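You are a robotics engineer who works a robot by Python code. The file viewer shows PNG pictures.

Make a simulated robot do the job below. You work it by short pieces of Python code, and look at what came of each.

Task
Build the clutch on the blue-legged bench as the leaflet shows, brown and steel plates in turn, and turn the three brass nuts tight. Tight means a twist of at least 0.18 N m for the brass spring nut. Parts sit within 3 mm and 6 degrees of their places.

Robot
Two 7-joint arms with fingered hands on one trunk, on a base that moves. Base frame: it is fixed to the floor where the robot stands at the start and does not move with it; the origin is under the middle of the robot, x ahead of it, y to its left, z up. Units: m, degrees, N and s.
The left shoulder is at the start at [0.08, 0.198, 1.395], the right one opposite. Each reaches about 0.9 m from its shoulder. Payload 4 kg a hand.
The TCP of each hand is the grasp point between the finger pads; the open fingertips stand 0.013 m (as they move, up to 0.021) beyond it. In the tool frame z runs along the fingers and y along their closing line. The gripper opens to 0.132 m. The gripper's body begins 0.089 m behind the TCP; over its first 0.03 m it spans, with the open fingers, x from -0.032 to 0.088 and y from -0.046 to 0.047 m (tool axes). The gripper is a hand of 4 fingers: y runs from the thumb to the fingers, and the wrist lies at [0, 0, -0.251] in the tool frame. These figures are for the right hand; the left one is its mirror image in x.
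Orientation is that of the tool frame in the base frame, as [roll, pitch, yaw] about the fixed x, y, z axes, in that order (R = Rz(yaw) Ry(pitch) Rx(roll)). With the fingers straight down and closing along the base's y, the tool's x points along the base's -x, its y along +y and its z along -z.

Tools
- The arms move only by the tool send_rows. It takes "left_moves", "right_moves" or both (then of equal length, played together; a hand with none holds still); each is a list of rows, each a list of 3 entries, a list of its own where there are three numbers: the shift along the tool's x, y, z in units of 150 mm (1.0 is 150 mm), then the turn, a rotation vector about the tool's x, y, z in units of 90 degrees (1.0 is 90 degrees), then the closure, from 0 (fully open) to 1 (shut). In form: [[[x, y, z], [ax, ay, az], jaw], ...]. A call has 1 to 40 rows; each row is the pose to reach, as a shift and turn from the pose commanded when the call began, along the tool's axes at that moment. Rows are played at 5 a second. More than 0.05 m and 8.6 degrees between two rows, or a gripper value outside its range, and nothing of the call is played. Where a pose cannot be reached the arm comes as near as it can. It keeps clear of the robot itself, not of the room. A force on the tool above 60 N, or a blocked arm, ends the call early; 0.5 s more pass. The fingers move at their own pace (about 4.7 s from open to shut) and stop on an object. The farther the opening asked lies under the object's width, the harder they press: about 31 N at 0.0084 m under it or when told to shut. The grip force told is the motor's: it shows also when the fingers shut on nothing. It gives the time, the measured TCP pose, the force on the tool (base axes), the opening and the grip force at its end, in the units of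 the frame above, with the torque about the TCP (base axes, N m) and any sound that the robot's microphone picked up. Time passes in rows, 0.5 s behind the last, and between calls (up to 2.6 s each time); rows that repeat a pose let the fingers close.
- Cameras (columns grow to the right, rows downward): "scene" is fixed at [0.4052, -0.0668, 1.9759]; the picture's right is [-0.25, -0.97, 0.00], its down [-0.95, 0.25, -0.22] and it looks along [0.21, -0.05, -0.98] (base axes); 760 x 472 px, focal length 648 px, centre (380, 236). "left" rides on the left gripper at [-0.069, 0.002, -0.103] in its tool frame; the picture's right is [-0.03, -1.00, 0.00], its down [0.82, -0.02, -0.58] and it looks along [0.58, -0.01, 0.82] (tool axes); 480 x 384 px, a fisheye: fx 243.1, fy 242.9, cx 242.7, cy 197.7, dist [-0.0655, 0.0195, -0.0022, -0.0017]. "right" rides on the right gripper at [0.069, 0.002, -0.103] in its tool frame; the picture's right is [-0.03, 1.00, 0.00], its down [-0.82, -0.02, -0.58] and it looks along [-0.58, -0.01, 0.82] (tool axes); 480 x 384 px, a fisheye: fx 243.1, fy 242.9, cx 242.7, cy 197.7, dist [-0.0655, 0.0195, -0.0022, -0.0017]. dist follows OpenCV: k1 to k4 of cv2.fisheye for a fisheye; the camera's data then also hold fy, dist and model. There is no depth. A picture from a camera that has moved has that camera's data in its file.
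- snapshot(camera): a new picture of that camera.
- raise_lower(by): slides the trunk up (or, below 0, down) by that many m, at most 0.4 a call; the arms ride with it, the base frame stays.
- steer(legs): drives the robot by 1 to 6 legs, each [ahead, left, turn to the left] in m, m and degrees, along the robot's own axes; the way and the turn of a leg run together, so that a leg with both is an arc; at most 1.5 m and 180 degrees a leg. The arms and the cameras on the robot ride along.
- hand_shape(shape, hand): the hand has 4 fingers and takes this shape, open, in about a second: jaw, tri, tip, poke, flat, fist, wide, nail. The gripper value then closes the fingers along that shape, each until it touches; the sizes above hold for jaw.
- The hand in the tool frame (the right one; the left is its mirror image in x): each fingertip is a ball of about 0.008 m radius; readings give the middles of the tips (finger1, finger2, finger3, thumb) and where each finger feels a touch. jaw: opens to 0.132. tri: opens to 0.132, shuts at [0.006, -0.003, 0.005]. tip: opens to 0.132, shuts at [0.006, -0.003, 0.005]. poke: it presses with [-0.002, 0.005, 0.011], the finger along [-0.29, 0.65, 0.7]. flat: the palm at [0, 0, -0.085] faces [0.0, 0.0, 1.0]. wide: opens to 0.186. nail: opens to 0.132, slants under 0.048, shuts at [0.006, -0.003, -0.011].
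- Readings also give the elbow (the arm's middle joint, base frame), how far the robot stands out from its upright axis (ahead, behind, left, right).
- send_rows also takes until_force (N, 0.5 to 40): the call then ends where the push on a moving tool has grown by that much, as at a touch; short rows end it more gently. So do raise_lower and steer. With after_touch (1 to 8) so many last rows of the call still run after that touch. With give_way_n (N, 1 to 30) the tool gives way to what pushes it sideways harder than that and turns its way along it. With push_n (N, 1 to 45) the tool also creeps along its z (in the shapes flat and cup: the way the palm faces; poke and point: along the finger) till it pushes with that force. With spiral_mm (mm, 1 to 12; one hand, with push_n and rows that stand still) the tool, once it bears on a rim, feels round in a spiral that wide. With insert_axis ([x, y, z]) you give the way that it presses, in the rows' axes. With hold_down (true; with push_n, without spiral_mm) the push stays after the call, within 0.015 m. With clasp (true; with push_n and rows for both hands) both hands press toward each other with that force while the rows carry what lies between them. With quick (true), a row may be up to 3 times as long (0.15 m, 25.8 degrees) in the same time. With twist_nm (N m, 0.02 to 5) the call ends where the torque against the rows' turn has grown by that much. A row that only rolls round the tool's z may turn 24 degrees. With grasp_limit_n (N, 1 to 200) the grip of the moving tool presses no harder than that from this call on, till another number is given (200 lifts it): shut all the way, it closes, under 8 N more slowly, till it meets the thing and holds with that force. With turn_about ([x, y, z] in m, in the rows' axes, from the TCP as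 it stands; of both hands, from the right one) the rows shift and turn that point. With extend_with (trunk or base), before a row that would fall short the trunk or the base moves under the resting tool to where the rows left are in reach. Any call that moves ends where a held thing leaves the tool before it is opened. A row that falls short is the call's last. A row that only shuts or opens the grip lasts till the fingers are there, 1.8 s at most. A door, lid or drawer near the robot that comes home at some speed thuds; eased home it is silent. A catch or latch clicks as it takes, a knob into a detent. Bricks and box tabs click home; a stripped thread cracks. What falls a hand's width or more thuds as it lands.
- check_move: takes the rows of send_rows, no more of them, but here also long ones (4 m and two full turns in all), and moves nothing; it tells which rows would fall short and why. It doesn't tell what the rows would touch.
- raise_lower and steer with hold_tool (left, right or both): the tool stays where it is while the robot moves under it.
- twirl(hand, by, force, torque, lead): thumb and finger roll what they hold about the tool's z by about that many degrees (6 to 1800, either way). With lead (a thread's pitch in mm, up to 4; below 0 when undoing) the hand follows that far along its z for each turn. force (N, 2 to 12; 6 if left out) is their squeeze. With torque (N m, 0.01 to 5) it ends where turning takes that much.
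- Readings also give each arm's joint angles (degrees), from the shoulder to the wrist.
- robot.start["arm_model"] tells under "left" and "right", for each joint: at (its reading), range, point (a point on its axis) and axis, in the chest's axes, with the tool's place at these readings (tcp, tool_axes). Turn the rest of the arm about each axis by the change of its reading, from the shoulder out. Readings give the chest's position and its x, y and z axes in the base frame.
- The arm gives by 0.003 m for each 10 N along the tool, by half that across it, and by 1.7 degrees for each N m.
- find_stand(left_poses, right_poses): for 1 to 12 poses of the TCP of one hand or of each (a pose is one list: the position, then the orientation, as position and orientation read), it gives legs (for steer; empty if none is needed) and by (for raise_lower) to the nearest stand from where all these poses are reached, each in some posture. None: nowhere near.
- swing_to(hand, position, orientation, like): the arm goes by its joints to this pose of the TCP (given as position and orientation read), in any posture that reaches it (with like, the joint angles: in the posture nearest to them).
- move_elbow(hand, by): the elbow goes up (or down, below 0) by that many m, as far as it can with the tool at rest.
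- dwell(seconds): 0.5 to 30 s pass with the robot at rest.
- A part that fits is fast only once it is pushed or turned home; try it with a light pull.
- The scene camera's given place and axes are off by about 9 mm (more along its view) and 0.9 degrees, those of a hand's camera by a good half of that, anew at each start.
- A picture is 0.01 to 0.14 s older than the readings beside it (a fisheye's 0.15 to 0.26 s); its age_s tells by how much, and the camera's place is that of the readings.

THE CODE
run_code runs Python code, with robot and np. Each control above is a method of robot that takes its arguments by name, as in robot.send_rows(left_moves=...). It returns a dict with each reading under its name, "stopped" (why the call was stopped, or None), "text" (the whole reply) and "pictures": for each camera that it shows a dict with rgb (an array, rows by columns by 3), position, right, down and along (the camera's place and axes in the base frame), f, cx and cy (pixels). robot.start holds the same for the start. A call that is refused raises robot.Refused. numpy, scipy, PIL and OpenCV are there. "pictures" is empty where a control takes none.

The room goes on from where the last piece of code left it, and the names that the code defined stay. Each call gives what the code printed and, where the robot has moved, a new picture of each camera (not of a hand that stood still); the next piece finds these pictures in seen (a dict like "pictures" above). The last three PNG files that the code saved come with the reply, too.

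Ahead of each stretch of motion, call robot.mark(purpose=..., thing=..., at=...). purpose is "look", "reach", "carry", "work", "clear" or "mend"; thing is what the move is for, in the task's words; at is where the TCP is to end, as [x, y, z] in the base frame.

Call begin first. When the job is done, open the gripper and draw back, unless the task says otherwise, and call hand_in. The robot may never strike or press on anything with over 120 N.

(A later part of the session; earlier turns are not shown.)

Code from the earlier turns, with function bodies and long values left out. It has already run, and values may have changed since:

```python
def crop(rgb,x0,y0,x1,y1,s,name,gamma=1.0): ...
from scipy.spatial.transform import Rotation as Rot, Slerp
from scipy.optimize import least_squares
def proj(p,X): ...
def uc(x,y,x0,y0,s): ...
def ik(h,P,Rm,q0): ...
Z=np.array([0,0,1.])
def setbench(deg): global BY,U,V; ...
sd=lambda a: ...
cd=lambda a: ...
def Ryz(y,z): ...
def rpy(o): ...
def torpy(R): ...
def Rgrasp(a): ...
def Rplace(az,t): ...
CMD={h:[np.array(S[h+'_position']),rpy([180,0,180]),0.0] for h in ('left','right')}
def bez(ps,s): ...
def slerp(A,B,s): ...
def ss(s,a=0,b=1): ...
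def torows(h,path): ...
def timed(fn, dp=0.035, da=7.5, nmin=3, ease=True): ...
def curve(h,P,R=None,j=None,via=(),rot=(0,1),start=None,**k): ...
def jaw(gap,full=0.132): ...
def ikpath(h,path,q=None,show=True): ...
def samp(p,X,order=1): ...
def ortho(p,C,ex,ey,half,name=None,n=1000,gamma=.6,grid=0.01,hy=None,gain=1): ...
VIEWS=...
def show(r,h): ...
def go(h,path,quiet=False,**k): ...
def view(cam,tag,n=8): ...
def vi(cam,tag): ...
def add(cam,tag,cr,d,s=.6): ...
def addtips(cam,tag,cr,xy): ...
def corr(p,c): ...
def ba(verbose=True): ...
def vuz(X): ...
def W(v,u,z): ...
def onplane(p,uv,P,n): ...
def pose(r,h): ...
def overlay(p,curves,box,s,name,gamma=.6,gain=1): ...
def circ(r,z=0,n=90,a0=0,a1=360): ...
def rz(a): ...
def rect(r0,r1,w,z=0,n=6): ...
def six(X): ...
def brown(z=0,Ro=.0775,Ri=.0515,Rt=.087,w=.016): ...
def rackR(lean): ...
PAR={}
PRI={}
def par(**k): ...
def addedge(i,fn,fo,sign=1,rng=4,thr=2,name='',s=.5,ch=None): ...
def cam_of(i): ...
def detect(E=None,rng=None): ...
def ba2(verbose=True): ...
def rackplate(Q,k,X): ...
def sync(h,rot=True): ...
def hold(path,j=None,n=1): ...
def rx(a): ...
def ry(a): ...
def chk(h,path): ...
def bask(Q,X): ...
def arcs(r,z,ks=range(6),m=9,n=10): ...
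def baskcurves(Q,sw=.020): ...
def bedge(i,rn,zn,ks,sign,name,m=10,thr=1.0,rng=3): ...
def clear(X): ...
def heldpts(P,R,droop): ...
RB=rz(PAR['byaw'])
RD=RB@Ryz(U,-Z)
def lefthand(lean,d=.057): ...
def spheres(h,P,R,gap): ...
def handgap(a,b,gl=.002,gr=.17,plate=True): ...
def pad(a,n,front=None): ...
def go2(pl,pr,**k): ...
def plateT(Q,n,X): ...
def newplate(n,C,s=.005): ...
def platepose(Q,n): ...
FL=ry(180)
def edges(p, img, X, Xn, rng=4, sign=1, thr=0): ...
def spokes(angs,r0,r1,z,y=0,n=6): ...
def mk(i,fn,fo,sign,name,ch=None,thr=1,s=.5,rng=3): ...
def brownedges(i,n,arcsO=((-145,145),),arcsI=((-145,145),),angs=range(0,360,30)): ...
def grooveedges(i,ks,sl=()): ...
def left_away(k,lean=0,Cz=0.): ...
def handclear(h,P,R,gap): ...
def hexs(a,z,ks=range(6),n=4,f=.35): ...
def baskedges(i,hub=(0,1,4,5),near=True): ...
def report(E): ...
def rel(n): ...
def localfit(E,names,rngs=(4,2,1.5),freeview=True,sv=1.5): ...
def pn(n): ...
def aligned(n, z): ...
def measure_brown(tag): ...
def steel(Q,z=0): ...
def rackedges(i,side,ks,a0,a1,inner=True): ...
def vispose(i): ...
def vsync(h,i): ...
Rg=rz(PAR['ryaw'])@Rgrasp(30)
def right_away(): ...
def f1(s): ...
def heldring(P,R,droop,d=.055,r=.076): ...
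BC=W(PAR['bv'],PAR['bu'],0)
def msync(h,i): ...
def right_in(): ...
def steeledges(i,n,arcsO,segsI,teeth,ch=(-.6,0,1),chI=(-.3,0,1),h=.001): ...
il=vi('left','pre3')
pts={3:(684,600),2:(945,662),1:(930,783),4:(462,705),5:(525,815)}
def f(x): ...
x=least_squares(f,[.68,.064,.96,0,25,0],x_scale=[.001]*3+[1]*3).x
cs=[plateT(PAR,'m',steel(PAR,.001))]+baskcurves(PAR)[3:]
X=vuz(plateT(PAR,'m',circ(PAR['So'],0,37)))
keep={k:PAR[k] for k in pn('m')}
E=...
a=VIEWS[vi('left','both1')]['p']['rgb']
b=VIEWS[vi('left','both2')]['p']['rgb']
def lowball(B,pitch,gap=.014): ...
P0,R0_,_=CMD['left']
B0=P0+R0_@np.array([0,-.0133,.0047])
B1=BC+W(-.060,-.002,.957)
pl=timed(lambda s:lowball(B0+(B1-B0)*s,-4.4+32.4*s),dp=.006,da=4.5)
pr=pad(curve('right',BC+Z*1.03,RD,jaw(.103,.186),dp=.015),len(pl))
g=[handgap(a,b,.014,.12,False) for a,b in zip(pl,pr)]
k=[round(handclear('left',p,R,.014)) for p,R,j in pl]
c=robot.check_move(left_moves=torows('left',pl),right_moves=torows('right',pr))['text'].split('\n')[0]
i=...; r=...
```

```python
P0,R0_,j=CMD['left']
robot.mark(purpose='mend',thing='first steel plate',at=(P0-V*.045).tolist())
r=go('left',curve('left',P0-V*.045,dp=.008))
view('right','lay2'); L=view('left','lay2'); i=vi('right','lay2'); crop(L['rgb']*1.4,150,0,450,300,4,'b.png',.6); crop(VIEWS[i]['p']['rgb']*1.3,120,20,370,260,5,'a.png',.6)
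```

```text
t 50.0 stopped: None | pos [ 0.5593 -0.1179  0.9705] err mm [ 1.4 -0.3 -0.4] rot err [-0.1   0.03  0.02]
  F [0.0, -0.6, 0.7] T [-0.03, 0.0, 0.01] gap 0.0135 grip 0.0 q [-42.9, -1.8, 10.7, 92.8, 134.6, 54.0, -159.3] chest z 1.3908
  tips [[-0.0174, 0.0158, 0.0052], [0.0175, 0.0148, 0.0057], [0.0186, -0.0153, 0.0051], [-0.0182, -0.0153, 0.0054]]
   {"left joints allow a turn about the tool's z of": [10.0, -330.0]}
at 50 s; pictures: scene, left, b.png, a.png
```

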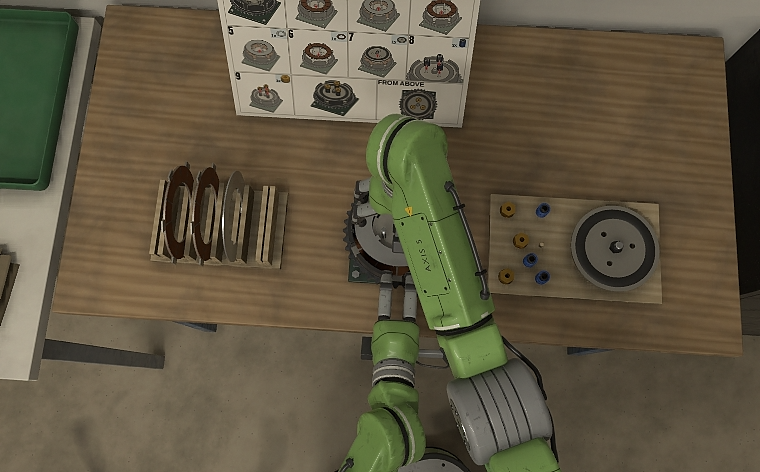

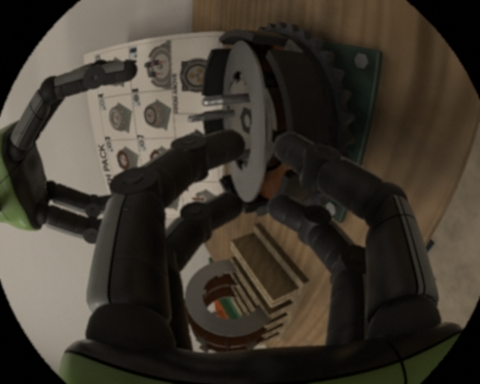

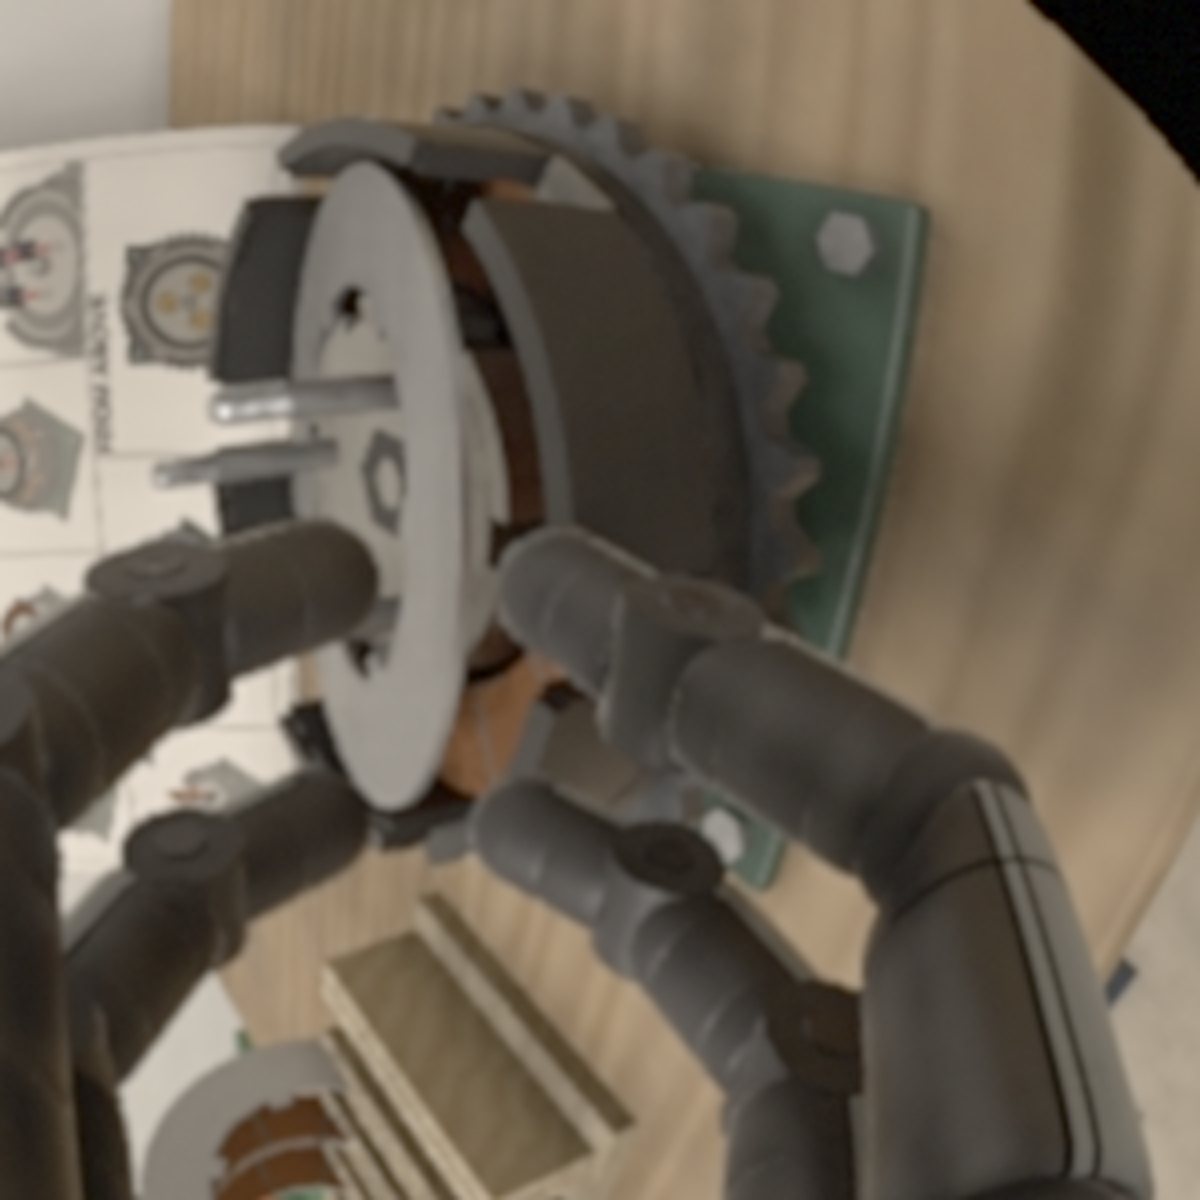

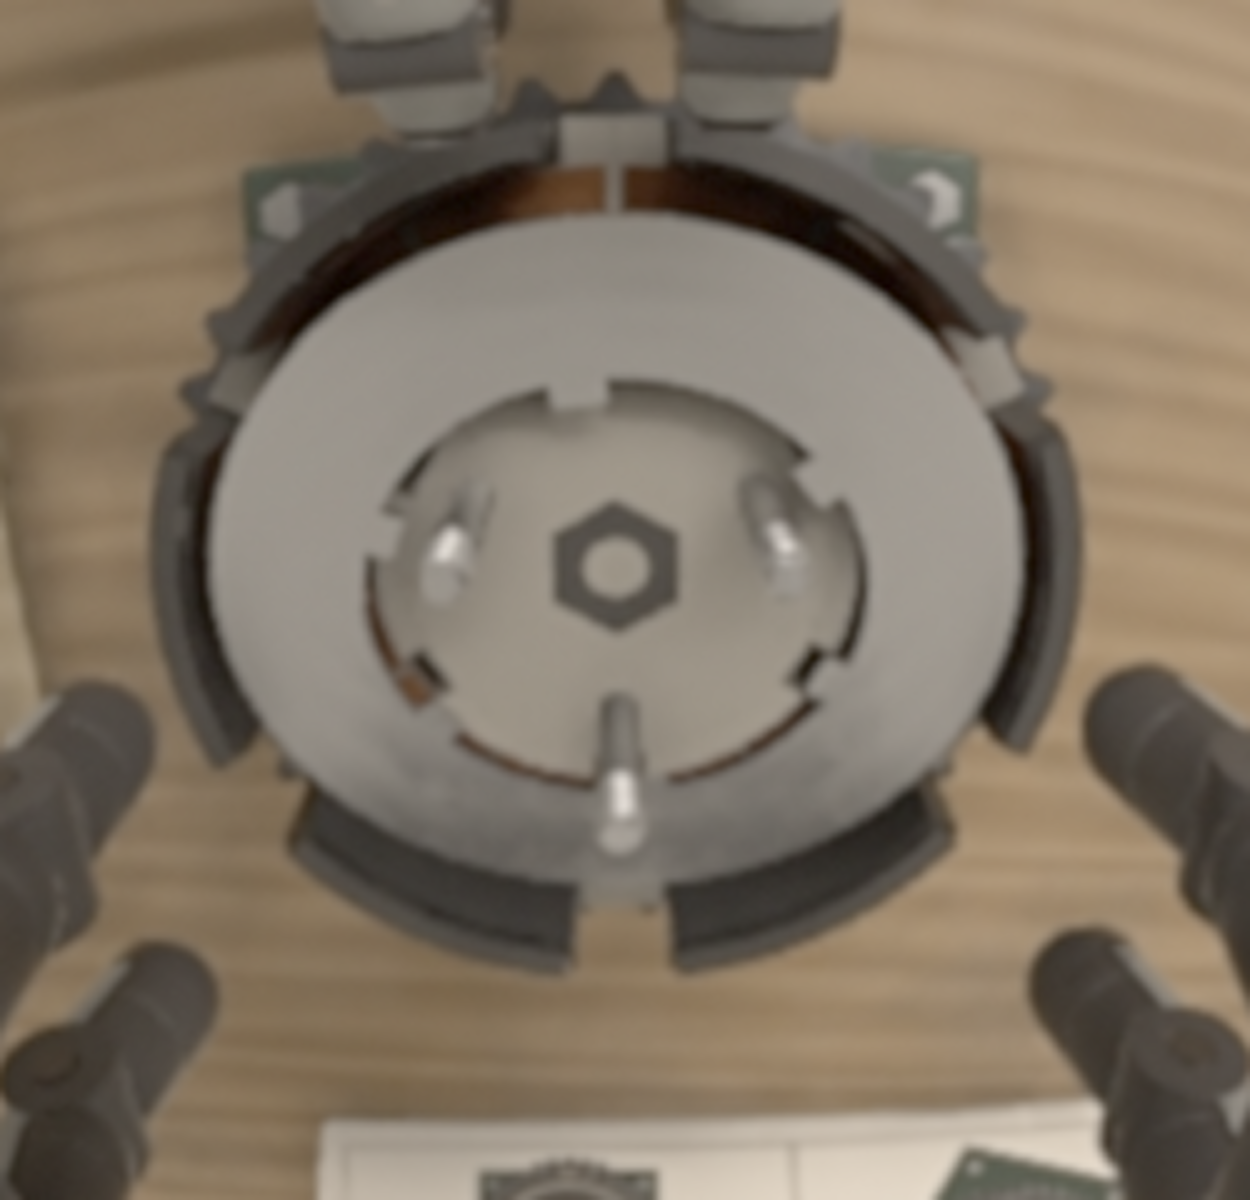

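```python
def initplate(n,i,pts,cr,x0):
    def f(x):
        Q=dict(PAR); Q.update(zip(pn(n),x)); return np.concatenate([proj(cam_of(i),plateT(Q,n,rz(60*k)@[.042,0,0]))[0]-uc(*q,*cr) for k,q in pts.items()]+[(x-x0)/[.005,.005,.005,5,5,3]])
    x=least_squares(f,x0,x_scale=[.001]*3+[1]*3).x
    for k,v_,s_ in zip(pn(n),x,[.005]*3+[5]*3): par(**{k:(v_,s_)})
Eb=baskedges(i,hub=(),near=True)+[mk(i,lambda Q:bask(Q,arcs(Q['Rwo'],Q['zw'],(0,1,4,5),12)),lambda Q:bask(Q,arcs(Q['Rwo']+.001,Q['zw'],(0,1,4,5),12)),1,'wallout')]
localfit(Eb,[])
initplate('m',i,{3:(580,408),2:(812,492),1:(815,670),4:(392,538),5:(445,716)},(120,20,5),np.array([.673,.064,.927,7,12,0])); rel('m')
E=steeledges(i,'m',((-180,180),),(0,1,4,5),(1,2,3,4,5),ch=(0,0,1),chI=(0,0,1))
localfit(E+Eb,pn('m'),(3,2,1.5)); rel('m')
overlay(cam_of(i),[plateT(PAR,'m',steel(PAR,.001))]+baskcurves(PAR)[2:3],(150,50,340,210),7,'a.png',.6,1.3)
il=vi('left','lay2'); overlay(cam_of(il),[plateT(PAR,'m',steel(PAR,.001))]+baskcurves(PAR)[:1],(180,20,340,220),6,'b.png',.6,1.5)
def rzs(X): X=vuz(X); return np.c_[np.hypot(X[:,0]-PAR['bv'],X[:,1]-PAR['bu']),X[:,2]]
print(rzs(plateT(PAR,'m',circ(PAR['So'],0,13)))); print(rzs(plateT(PAR,'m',circ(.042,0,7))))
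```

```text
wallout 16 / 20 med 0.04 mad 0.29;  wallin 20 / 20 med -0.01 mad 0.12;  hex 24 / 24 med 0.19 mad 0.19;  hc 16 / 16 med -0.1 mad 0.11;  wallout 40 / 40 med -0.01 mad 0.1;
  view d [array([-1.6,  0.3, -0.7, -0.1,  0.1,  0.3])]
plate-basket mm 4.22 -0.23 z 0.9315 yaw 6.35 pitch 15.15 roll 0.22
  So 61 / 62 med -0.02 mad 0.21;  Si0 10 / 10 med -0.19 mad 0.25;  Si1 10 / 10 med 0.6 mad 0.6;  Si4 10 / 10 med 0.49 mad 0.49;  Si5 9 / 10 med -0.4 mad 0.4;  tooth 15 / 15 med 0.11 mad 0.19;  tooth 15 / 15 med 0.18 mad 0.21;  wallout 16 / 20 med 0.0 mad 0.3;  wallin 20 / 20 med -0.0 mad 0.11;  hex 24 / 24 med 0.19 mad 0.19;  hc 16 / 16 med -0.11 mad 0.11;  wallout 40 / 40 med -0.01 mad 0.1;
  view d [array([-1.6,  0.3, -0.7, -0.1,  0.1,  0.3])]
plate-basket mm 4.76 -0.11 z 0.9297 yaw 7.02 pitch 12.98 roll 1.48
[[0.0789 0.9126]
 [0.0786 0.9158]
 [0.0776 0.9228]
 [0.0755 0.9316]
 [0.0726 0.9399]
 [0.0701 0.9454]
 [0.0695 0.9468]
 [0.0712 0.9435]
 [0.0742 0.9366]
 [0.0769 0.9278]
 [0.0784 0.9195]
 [0.0789 0.9139]
 [0.0789 0.9126]]
[[0.0456 0.9202]
 [0.0438 0.9259]
 [0.0389 0.9353]
 [0.0362 0.9391]
 [0.0404 0.9335]
 [0.0447 0.924 ]
 [0.0456 0.9202]]
at 50 s; pictures: a.png, b.png
```

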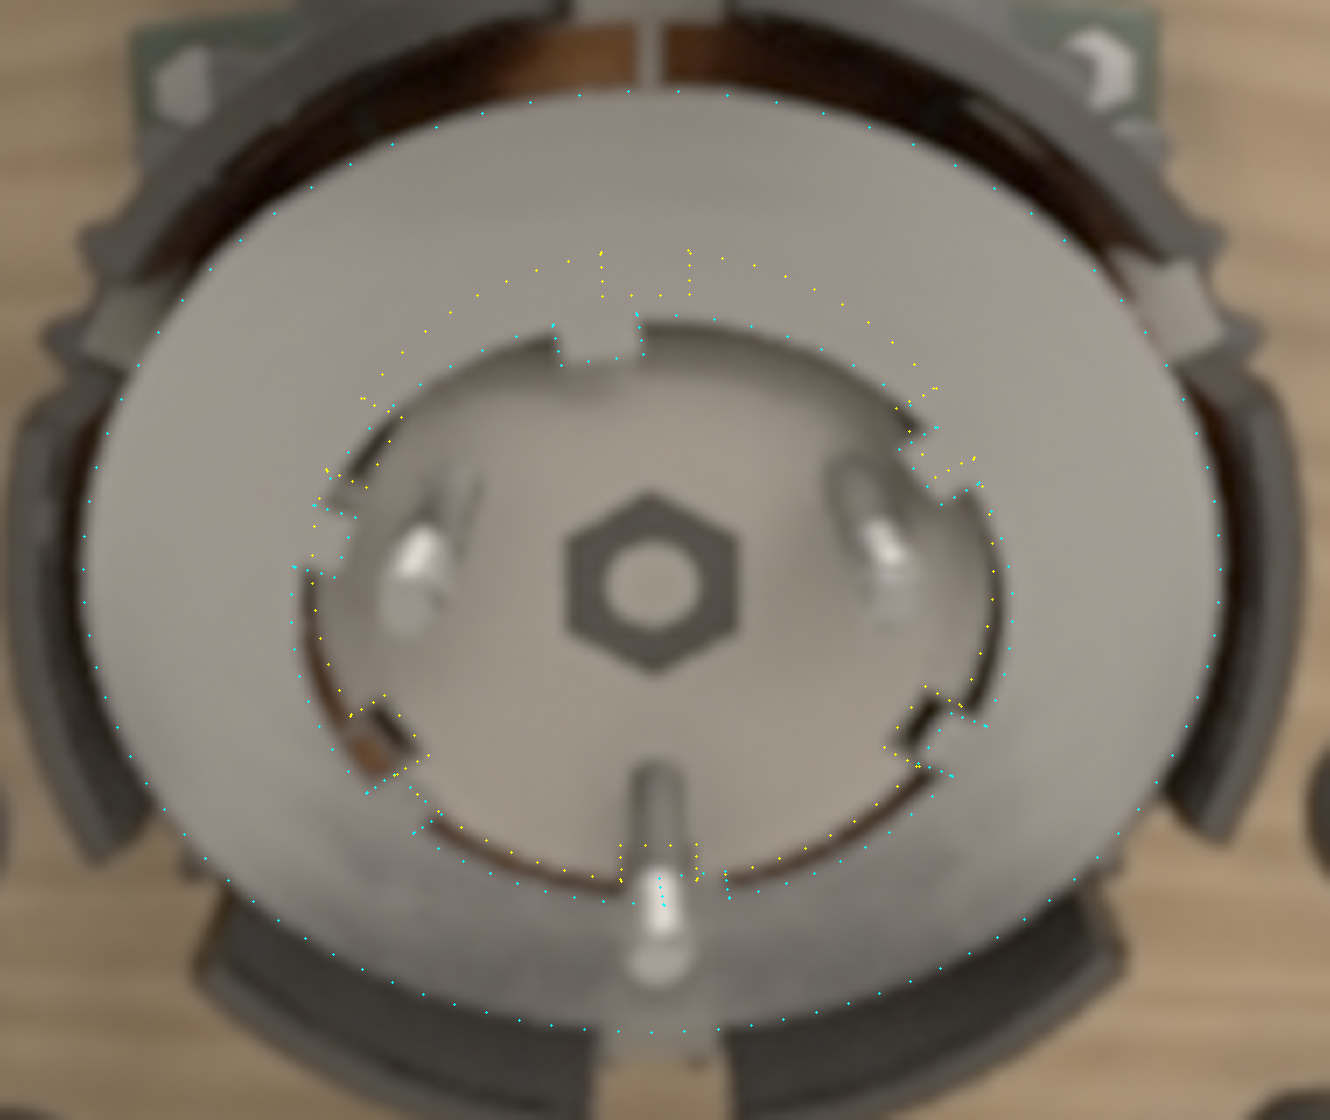

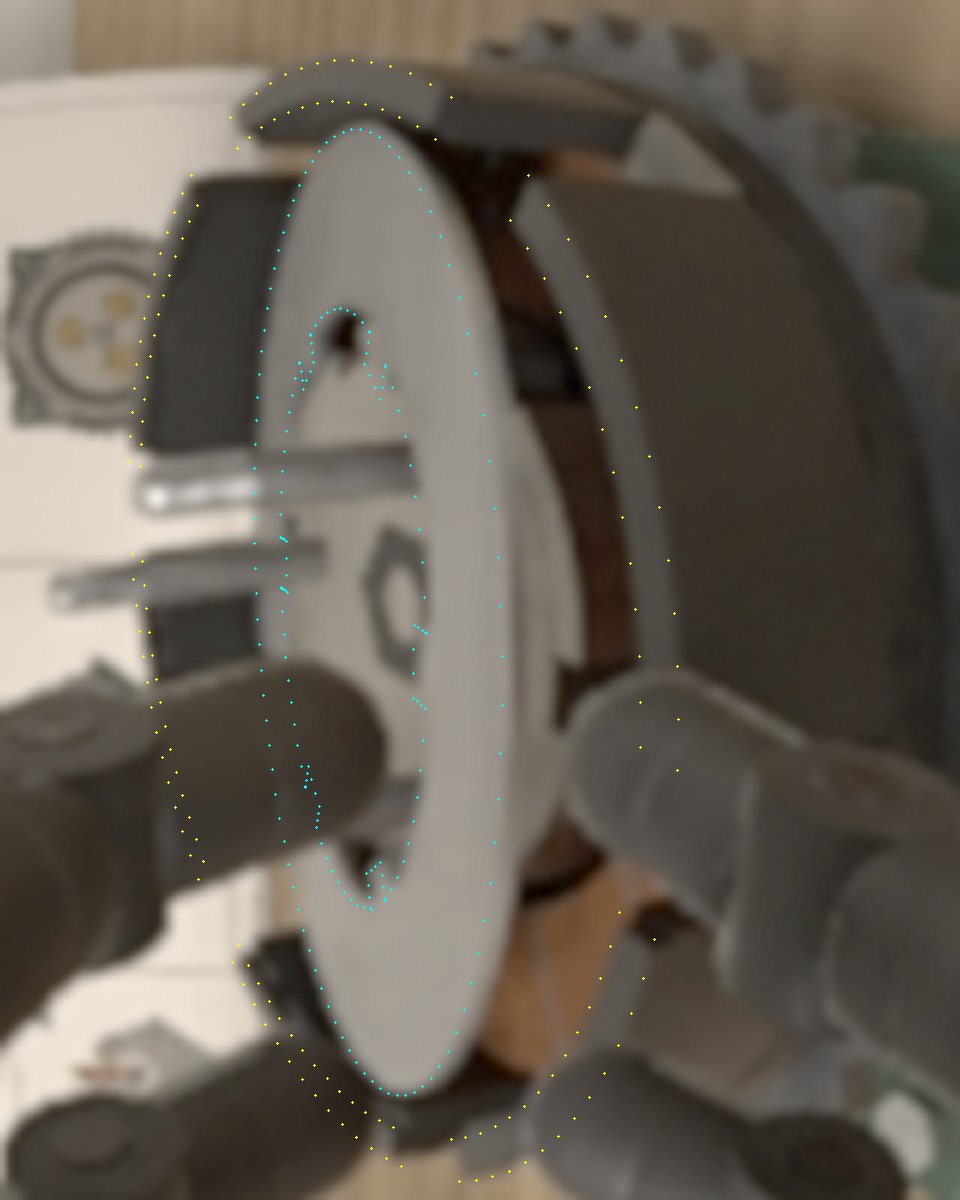

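```python
def left_away(k,lean=0,Cz=0.,back=.05):
    P0,R0_,_=CMD['left']; Rg=rz(PAR['ryaw'])@Rgrasp(30); C=rackplate(PAR,k,np.zeros(3))+Z*Cz; Pe=C-Rg[:,2]*.112; Re=Rg@rx(lean); j=jaw(.014)
    Pb=P0-V*back+Z*.002*(back>0); a=.2 if back else 0
    def f(s):
        if s<a: return P0+(Pb-P0)*s/a,R0_,j
        t=(s-a)/(1-a); return bez([Pb,Pb-V*.04+U*.02,W(.53,vuz(Pe)[1]-.02,1.12),Pe-Rg[:,2]*.04,Pe] if back else [Pb,Pb-V*.03+U*.03+Z*.08,W(.54,vuz(Pe)[1]-.04,1.13),Pe-Rg[:,2]*.04,Pe],t),slerp(R0_,Re,ss(t,.05,.92)),j
    return ([(P0,R0_,j)] if back else [])+timed(f,dp=.032,da=7.5)
msync('left',il); vsync('right',i)
pl=left_away(1,-3,back=0)
PW=BC+V*.002
pr=[tuple(CMD['right'])]*5+curve('right',PW+Z*.955,rz(5)@RD,dp=.018); pr=pad(pr,len(pl))
g=[handgap(a,b,.014,.10,False) for a,b in zip(pl,pr)]; k=[round(handclear('left',p,R,.014)) for p,R,j in pl]; print(g,k)
c=robot.check_move(left_moves=torows('left',pl),right_moves=torows('right',pr))['text'].split('\n')[0]; print(c)
if c.startswith('every') and min(g)>20 and min(k)>5:
    robot.mark(purpose='mend',thing='first steel plate',at=(PW+Z*.936).tolist())
    r=go2(pl,pr)
    r=go('right',curve('right',PW+Z*.9355,dp=.003,ease=False),until_force=6)
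    view('right','press2'); view('left','pre3b'); i=vi('right','press2'); crop(VIEWS[i]['p']['rgb']*1.3,90,15,400,300,4.5,'a.png',.6)
```

```text
[75, 62, 53, 56, 71, 80, 90, 112, 138, 146, 161, 180, 201, 223, 244, 255, 255, 253] [24, 40, 60, 79, 98, 117, 124, 108, 98, 92, 86, 78, 72, 64, 54, 40, 23, 16]
every row is in reach
t 54.7 stopped: None | pos [0.7181 0.2166 1.0384] err mm [ 0.9 -1.3  0.8] rot err [ 0.1  -0.24  0.02]
  F [-0.2, 0.0, 0.9] T [-0.01, -0.02, 0.01] gap 0.0135 grip 0.0 q [5.0, 22.5, 29.2, 62.8, 156.4, 102.6, -142.7] chest z 1.395
  tips [[-0.0174, 0.0158, 0.0052], [0.0175, 0.0148, 0.0057], [0.0186, -0.0153, 0.0051], [-0.0182, -0.0153, 0.0054]]
   {"left joints allow a turn about the tool's z of": [30.0, -310.0], "right joints allow a turn about the tool's z of": [100.0, -240.0]}
t 54.7 stopped: None | pos [ 0.6586 -0.1478  0.9558] err mm [0.3 0.5 0.8] rot err [-0.24 -0.15 -0.18]
  F [-0.4, -0.1, -0.2] T [0.0, -0.01, -0.02] gap 0.1008 grip 0.1 q [-5.0, 41.3, 13.5, 43.2, 138.5, 120.9, 66.6] chest z 1.395
  tips [[0.0181, 0.0586, 0.0051], [-0.0183, 0.059, 0.0044], [-0.0177, -0.0596, 0.0054], [0.0184, -0.0589, 0.0052]]
   {"left joints allow a turn about the tool's z of": [30.0, -310.0], "right joints allow a turn about the tool's z of": [100.0, -240.0]}
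t 56.4 stopped: stopped in row 6 (right hand): the force on the tool changed by as much as was asked; the commanded pose now lies on the row's line, as far along as the tool got | pos [ 0.6594 -0.1472  0.9463] err mm [ 1.1  1.1 10.8] rot err [-0.22 -0.05 -0.18]
  F [0.3, 0.0, 1.8] T [0.06, 0.0, 0.01] gap 0.1035 grip 0.0 q [-4.9, 42.3, 11.9, 42.3, 139.8, 118.6, 67.8] chest z 1.3949
  tips [[0.0176, 0.0601, 0.0059], [-0.0183, 0.059, 0.0044], [-0.0177, -0.0596, 0.0054], [0.0193, -0.0593, 0.0051]]
   {'right_touch': [[0.0232, 0.065, 0.0143], None, None, [0.0232, -0.0643, 0.0131]], "right joints allow a turn about the tool's z of": [100.0, -250.0], 'stopped in row 6 (right hand)': "the force on the tool changed by as much as was asked; the commanded pose now lies on the row's line, as far along as the tool got"}
at 56 s; pictures: scene, right, left, a.png
```

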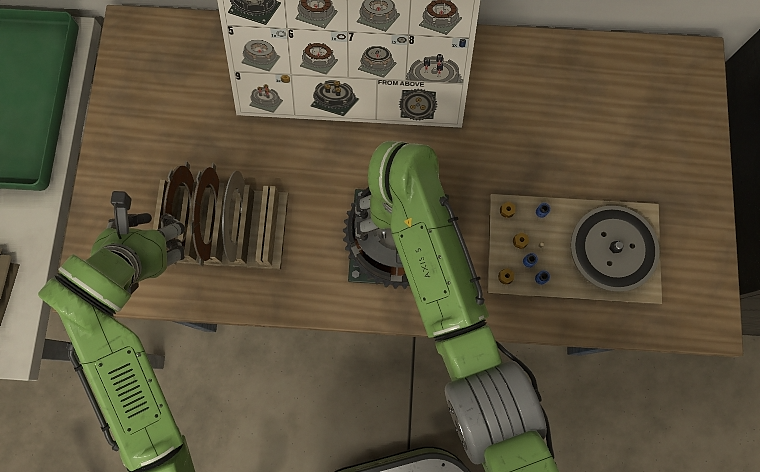

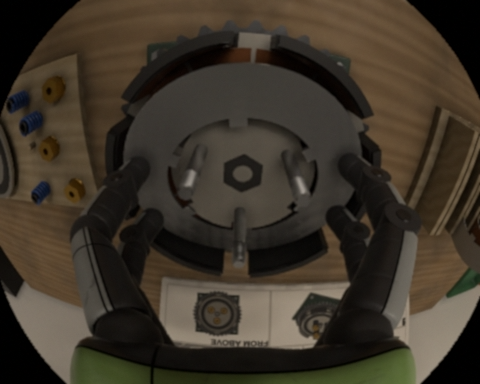

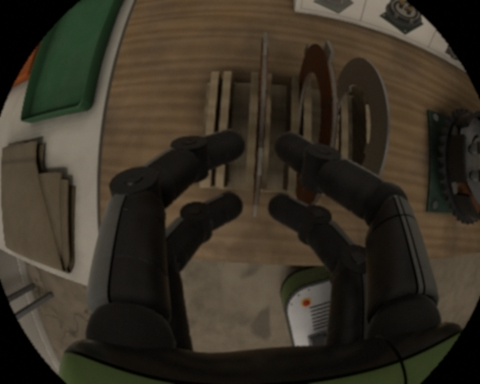

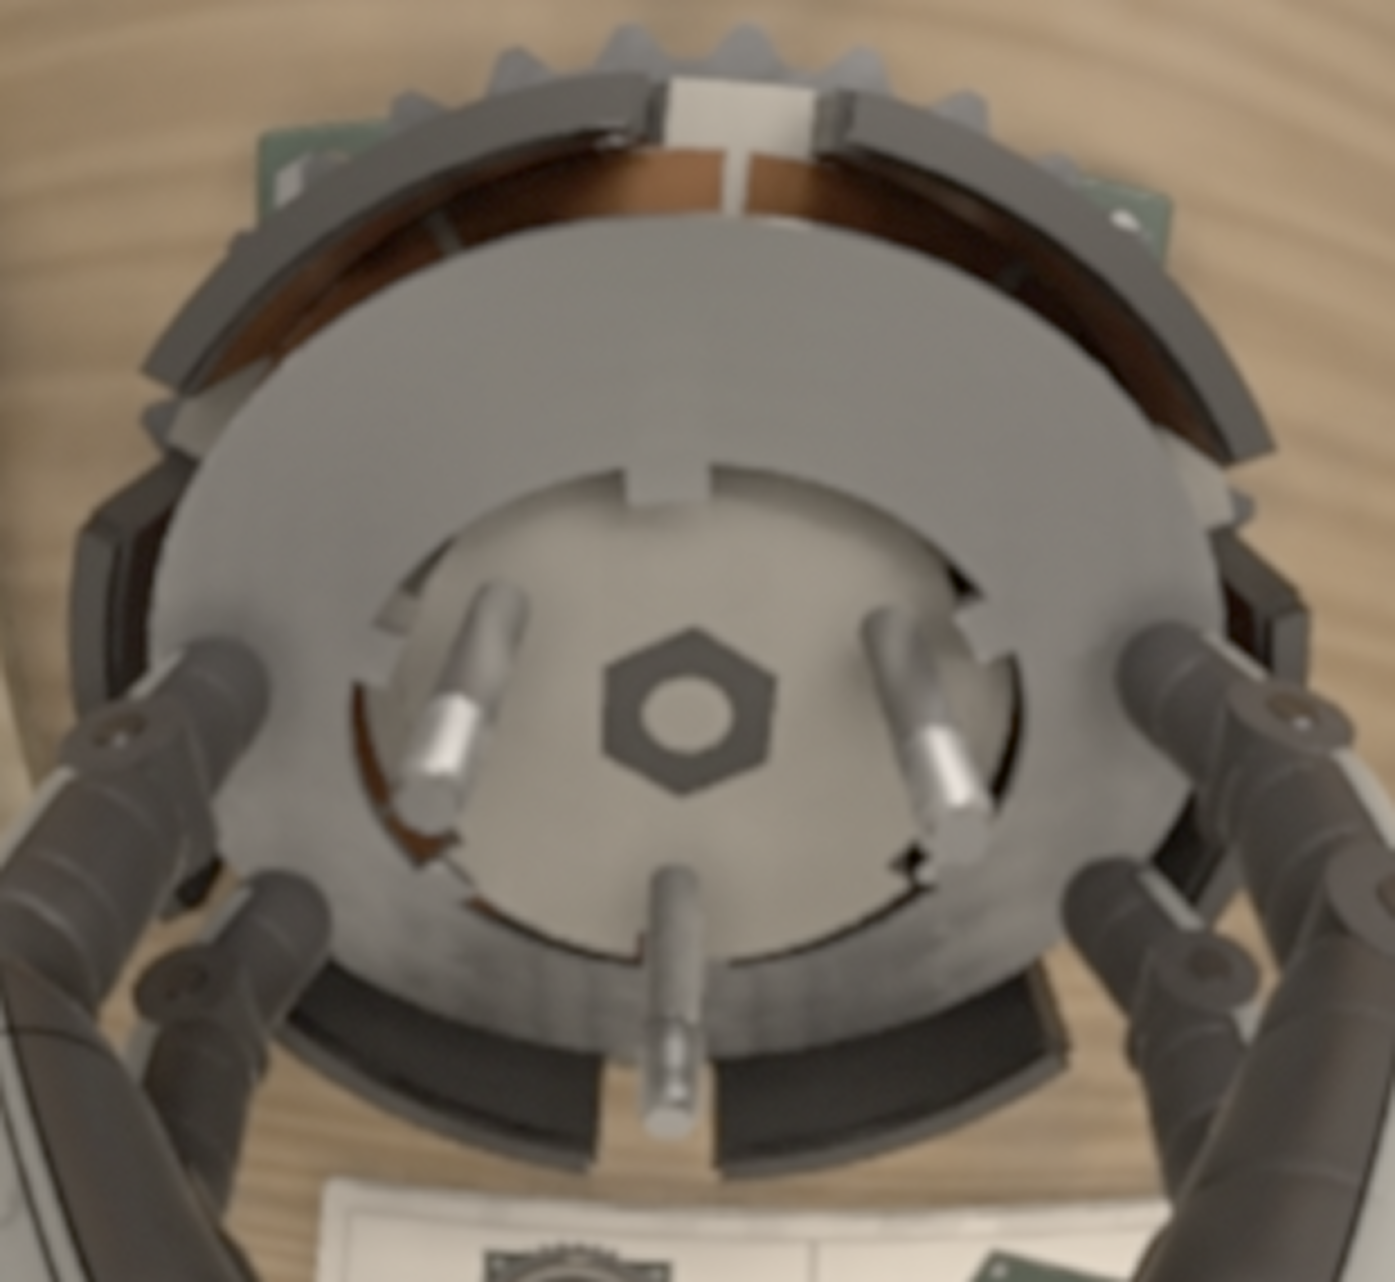

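```python
def fitsteel(i,arcsO=((-50,50),(115,245)),init=None,segs=(0,1,4,5),teeth=(2,3,4),name='a.png'):
    Eb=baskedges(i,hub=(),near=True); localfit(Eb,[],(3,1.5))
    if init is not None: PAR.update(zip(pn('m'),init))
    for k,s_ in zip(pn('m'),[.004]*3+[4]*3): par(**{k:(PAR[k],s_)})
    E=steeledges(i,'m',arcsO,segs,teeth,ch=(0,0,1),chI=(-.5,0,1))
    localfit(E+Eb,pn('m'),(5,3,2,1.5)); rel('m')
    overlay(cam_of(i),[plateT(PAR,'m',steel(PAR,.001))]+baskcurves(PAR)[2:3],(110,25,380,280),5,name,.6,1.4)
fitsteel(i,init=[PAR['mv'],PAR['mu'],.929,7,11.5,.5])
print(rzs(plateT(PAR,'m',circ(PAR['So'],0,5)))); print(rzs(plateT(PAR,'m',circ(.042,0,7))))
```

```text
wallout 20 / 20 med 0.17 mad 0.25;  wallin 20 / 20 med -0.14 mad 0.14;  hex 24 / 24 med -0.06 mad 0.13;  hc 16 / 16 med 0.03 mad 0.11;
  view d [array([-1.3,  0.3,  1. , -0.1, -0.5, -0.1])]
  So 17 / 18 med 0.51 mad 0.59;  So 20 / 23 med -0.27 mad 0.37;  Si0 10 / 10 med -0.75 mad 0.75;  Si1 10 / 10 med 1.1 mad 1.1;  Si4 10 / 10 med 0.61 mad 0.61;  Si5 10 / 10 med -0.8 mad 0.8;  tooth 9 / 9 med 0.37 mad 0.42;  tooth 9 / 9 med 0.38 mad 0.47;  wallout 20 / 20 med 0.21 mad 0.25;  wallin 20 / 20 med -0.1 mad 0.1;  hex 24 / 24 med -0.1 mad 0.1;  hc 16 / 16 med 0.0 mad 0.1;
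  view d [array([-1.3,  0.3,  1. , -0.1, -0.5, -0.1])]
plate-basket mm 4.74 0.52 z 0.9282 yaw 6.66 pitch 12.1 roll -0.33
[[0.0792 0.9122]
 [0.0762 0.9277]
 [0.0696 0.9441]
 [0.0763 0.9286]
 [0.0792 0.9122]]
[[0.0458 0.9194]
 [0.0442 0.9236]
 [0.0396 0.9324]
 [0.0363 0.937 ]
 [0.0397 0.9328]
 [0.0444 0.924 ]
 [0.0458 0.9194]]
at 56 s; pictures: a.png
```

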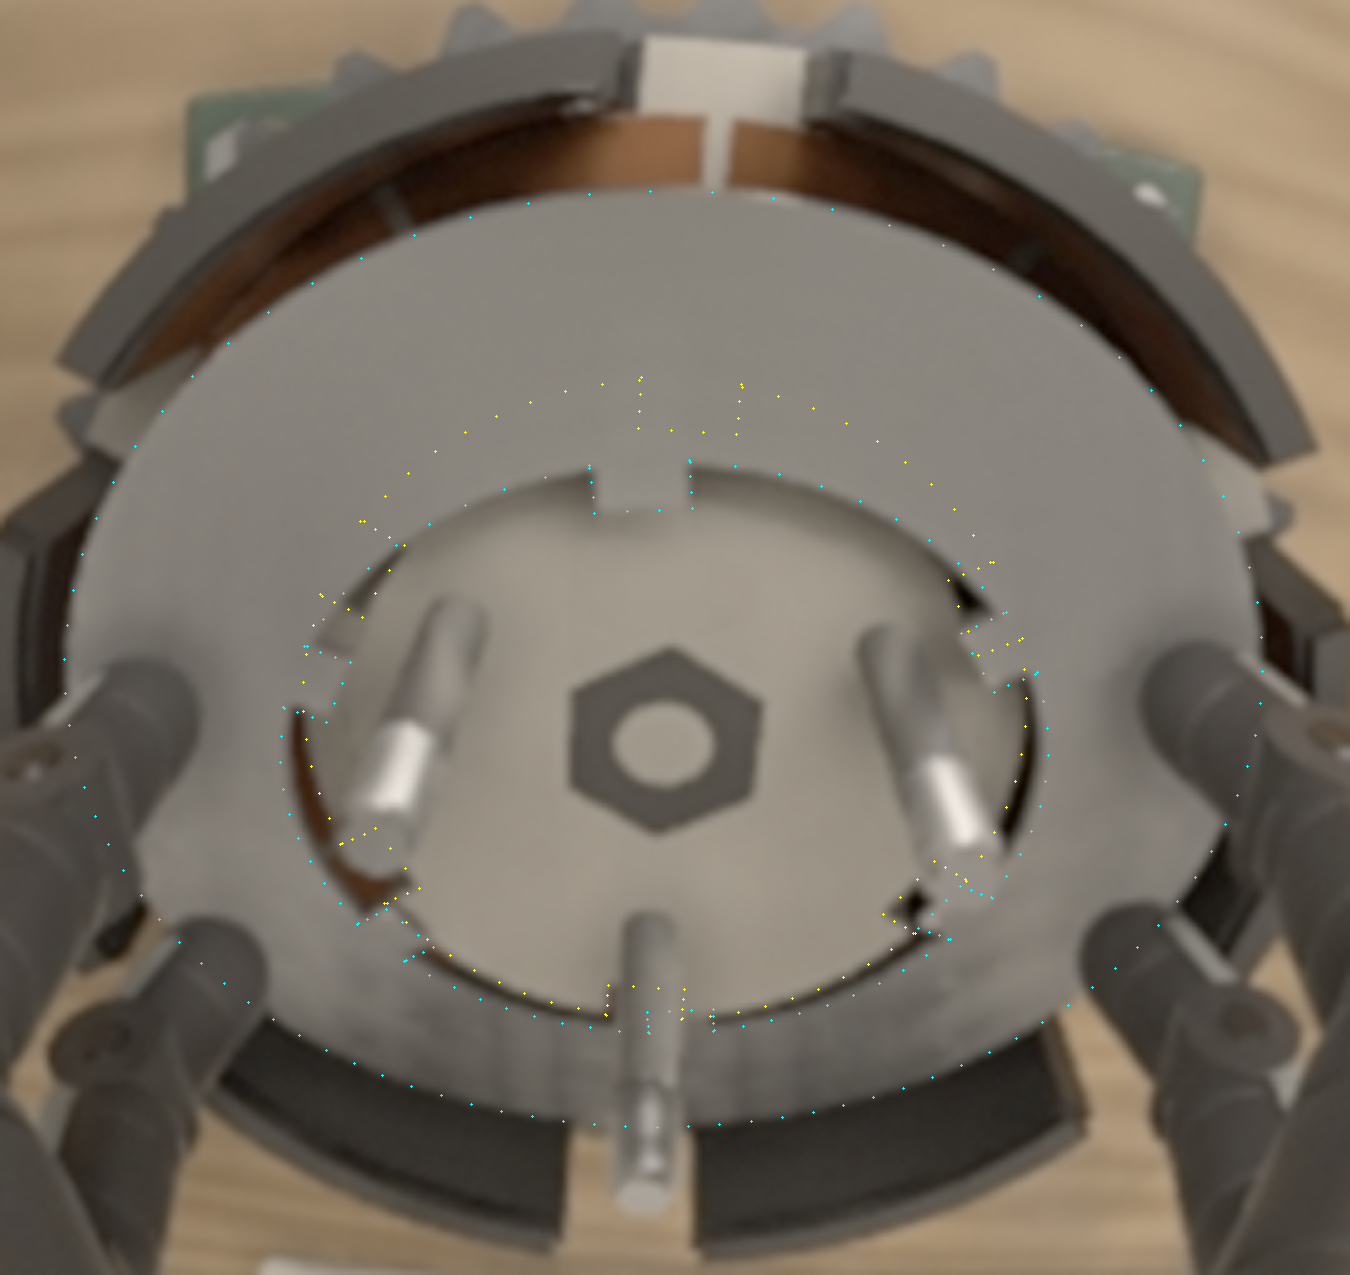

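```python
vsync('right',i); P0,R0_,j=CMD['right']
pa=[(BC+rz(-a)@(P0-BC),rz(-a)@R0_,j) for a in (0,0,1,2.5,4,5.5,7,8,8,8)]
robot.mark(purpose='mend',thing='first steel plate',at=pa[-1][0].tolist())
r=go('right',pa,push_n=4)
view('right','turn2'); i=vi('right','turn2'); crop(VIEWS[i]['p']['rgb']*1.3,90,15,400,300,4.5,'a.png',.6)
```

```text
t 58.6 stopped: None | pos [ 0.6593 -0.149   0.9471] err mm [ 0.1 -0.7  1. ] rot err [-0.17  0.11  0.73]
  F [2.0, -1.3, 5.2] T [-0.29, 0.15, 0.17] gap 0.1028 grip 0.0 q [-4.9, 42.8, 11.1, 42.5, 139.4, 118.8, 75.0] chest z 1.395
  tips [[0.0179, 0.0596, 0.0053], [-0.0183, 0.059, 0.0044], [-0.0177, -0.0596, 0.0054], [0.018, -0.0599, 0.0051]]
   {'left_mean force': [0.0, -0.19, 0.23], 'right_mean force': [2.34, -1.39, 4.45], 'right_touch': [None, None, None, [0.0233, -0.0664, 0.0118]], "right joints allow a turn about the tool's z of": [90.0, -250.0]}
at 59 s; pictures: scene, right, a.png
```

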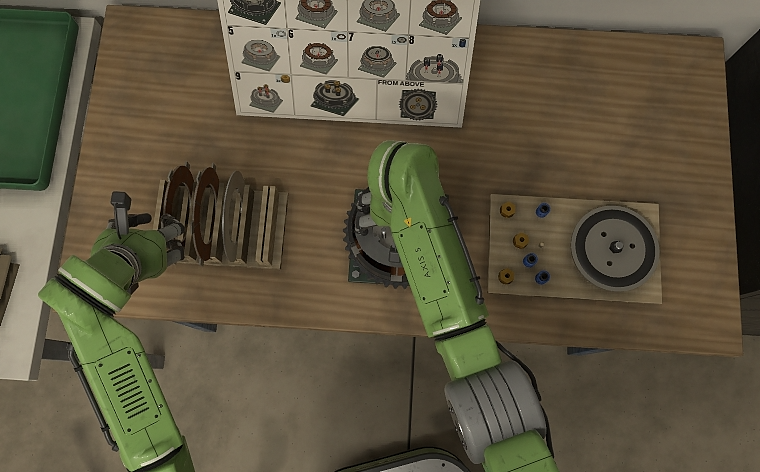

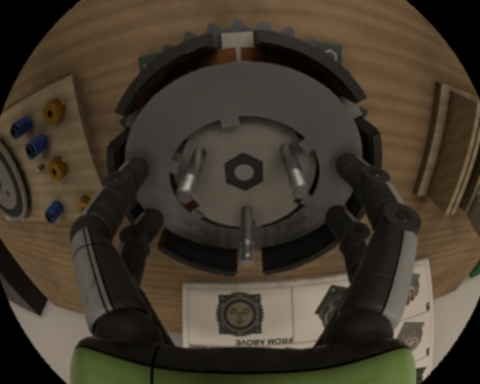

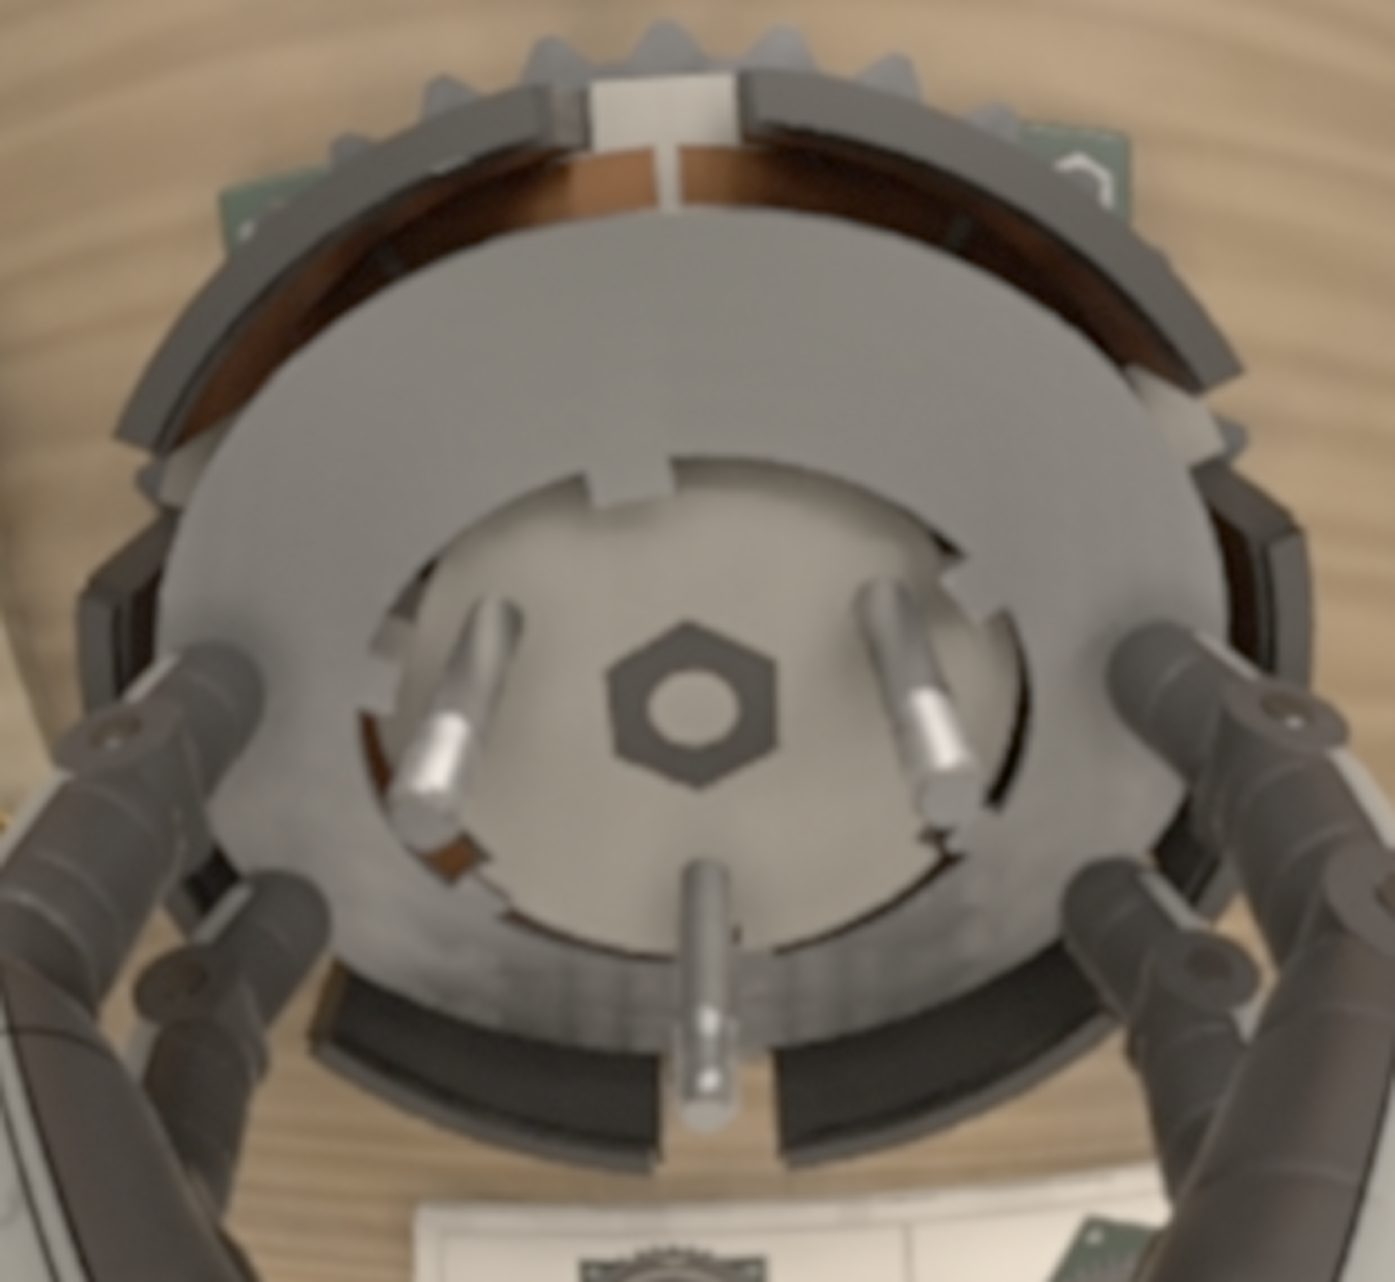

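```python
fitsteel(i); vsync('right',i); msync('left',vi('left','pre3b'))
F3=np.array([.0183,-.015,.0051])
def f3pose(x,u,z,roll,pitch=30,gap=.014):
    R=Rot.from_rotvec(-np.radians(roll)*(RB@V)).as_matrix()@RB@Rplace(0,pitch); return BC+W(x,u,z)-R@F3,R,jaw(gap)
PA,RA,_=f3pose(-.103,0,.937,18); print('thumb',vuz(PA+RA@[-.018,-.015,.005])-vuz(BC))
P0=CMD['left'][0]
pl=curve('left',PA,RA,via=[P0-Rg[:,2]*.05,W(.53,.36,1.12),PA-V*.04+U*.03+Z*.09],rot=(.08,.95),dp=.035)
pr=pad(curve('right',BC+Z*1.03,RD,dp=.02),len(pl))
g=[handgap(a,b,.014,.10,False) for a,b in zip(pl,pr)]; k=[round(handclear('left',p,R,.014)) for p,R,j in pl]; print(g,k)
lift=[f3pose(-.074,0,.9362,18),f3pose(-.070,0,.943,14),f3pose(-.066,0,.951,0),f3pose(-.054,0,.951,0)]
Pe,Re,_=lift[-1]; ex=lift+[(BC+rz(-7)@(Pe-BC),rz(-7)@Re,1)]
print(robot.check_move(left_moves=torows('left',pl+ex))['text'].split('\n')[0]); ikpath('left',pl+ex)
c=robot.check_move(left_moves=torows('left',pl),right_moves=torows('right',pr))['text'].split('\n')[0]; print(c)
```

```text
wallout 18 / 20 med 0.13 mad 0.17;  wallin 20 / 20 med -0.18 mad 0.19;  hex 24 / 24 med -0.06 mad 0.17;  hc 16 / 16 med 0.03 mad 0.13;
  view d [array([-1.1,  0.2, -0.4,  0.1, -0.5, -0.1])]
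  So 16 / 18 med 0.47 mad 0.47;  So 21 / 23 med -0.3 mad 0.43;  Si0 10 / 10 med -0.82 mad 0.82;  Si1 10 / 10 med 0.7 mad 0.7;  Si4 10 / 10 med 0.48 mad 0.77;  Si5 9 / 10 med -0.6 mad 0.6;  tooth 9 / 9 med 0.31 mad 0.47;  tooth 9 / 9 med 0.2 mad 0.2;  wallout 18 / 20 med 0.14 mad 0.19;  wallin 20 / 20 med -0.16 mad 0.21;  hex 24 / 24 med -0.1 mad 0.2;  hc 16 / 16 med 0.0 mad 0.1;
  view d [array([-1.1,  0.2, -0.4,  0.1, -0.6, -0.2])]
plate-basket mm 4.7 0.26 z 0.9282 yaw 6.32 pitch 12.03 roll -0.42
thumb [-0.103  -0.0345  0.9483]
[255, 249, 230, 209, 190, 172, 154, 135, 116, 99, 82, 75, 64, 61, 71, 77, 75] [26, 44, 60, 71, 77, 87, 92, 100, 112, 130, 114, 95, 73, 50, 26, 11, 8]
every row is in reach
21 [ -37.    0.   24.   73.  151.   46. -172.] 0.0 elbow [0.1611 0.1357 1.0893] wrist [ 0.4052 -0.0509  1.0921]
every row is in reach
at 59 s; pictures: scene, a.png
```

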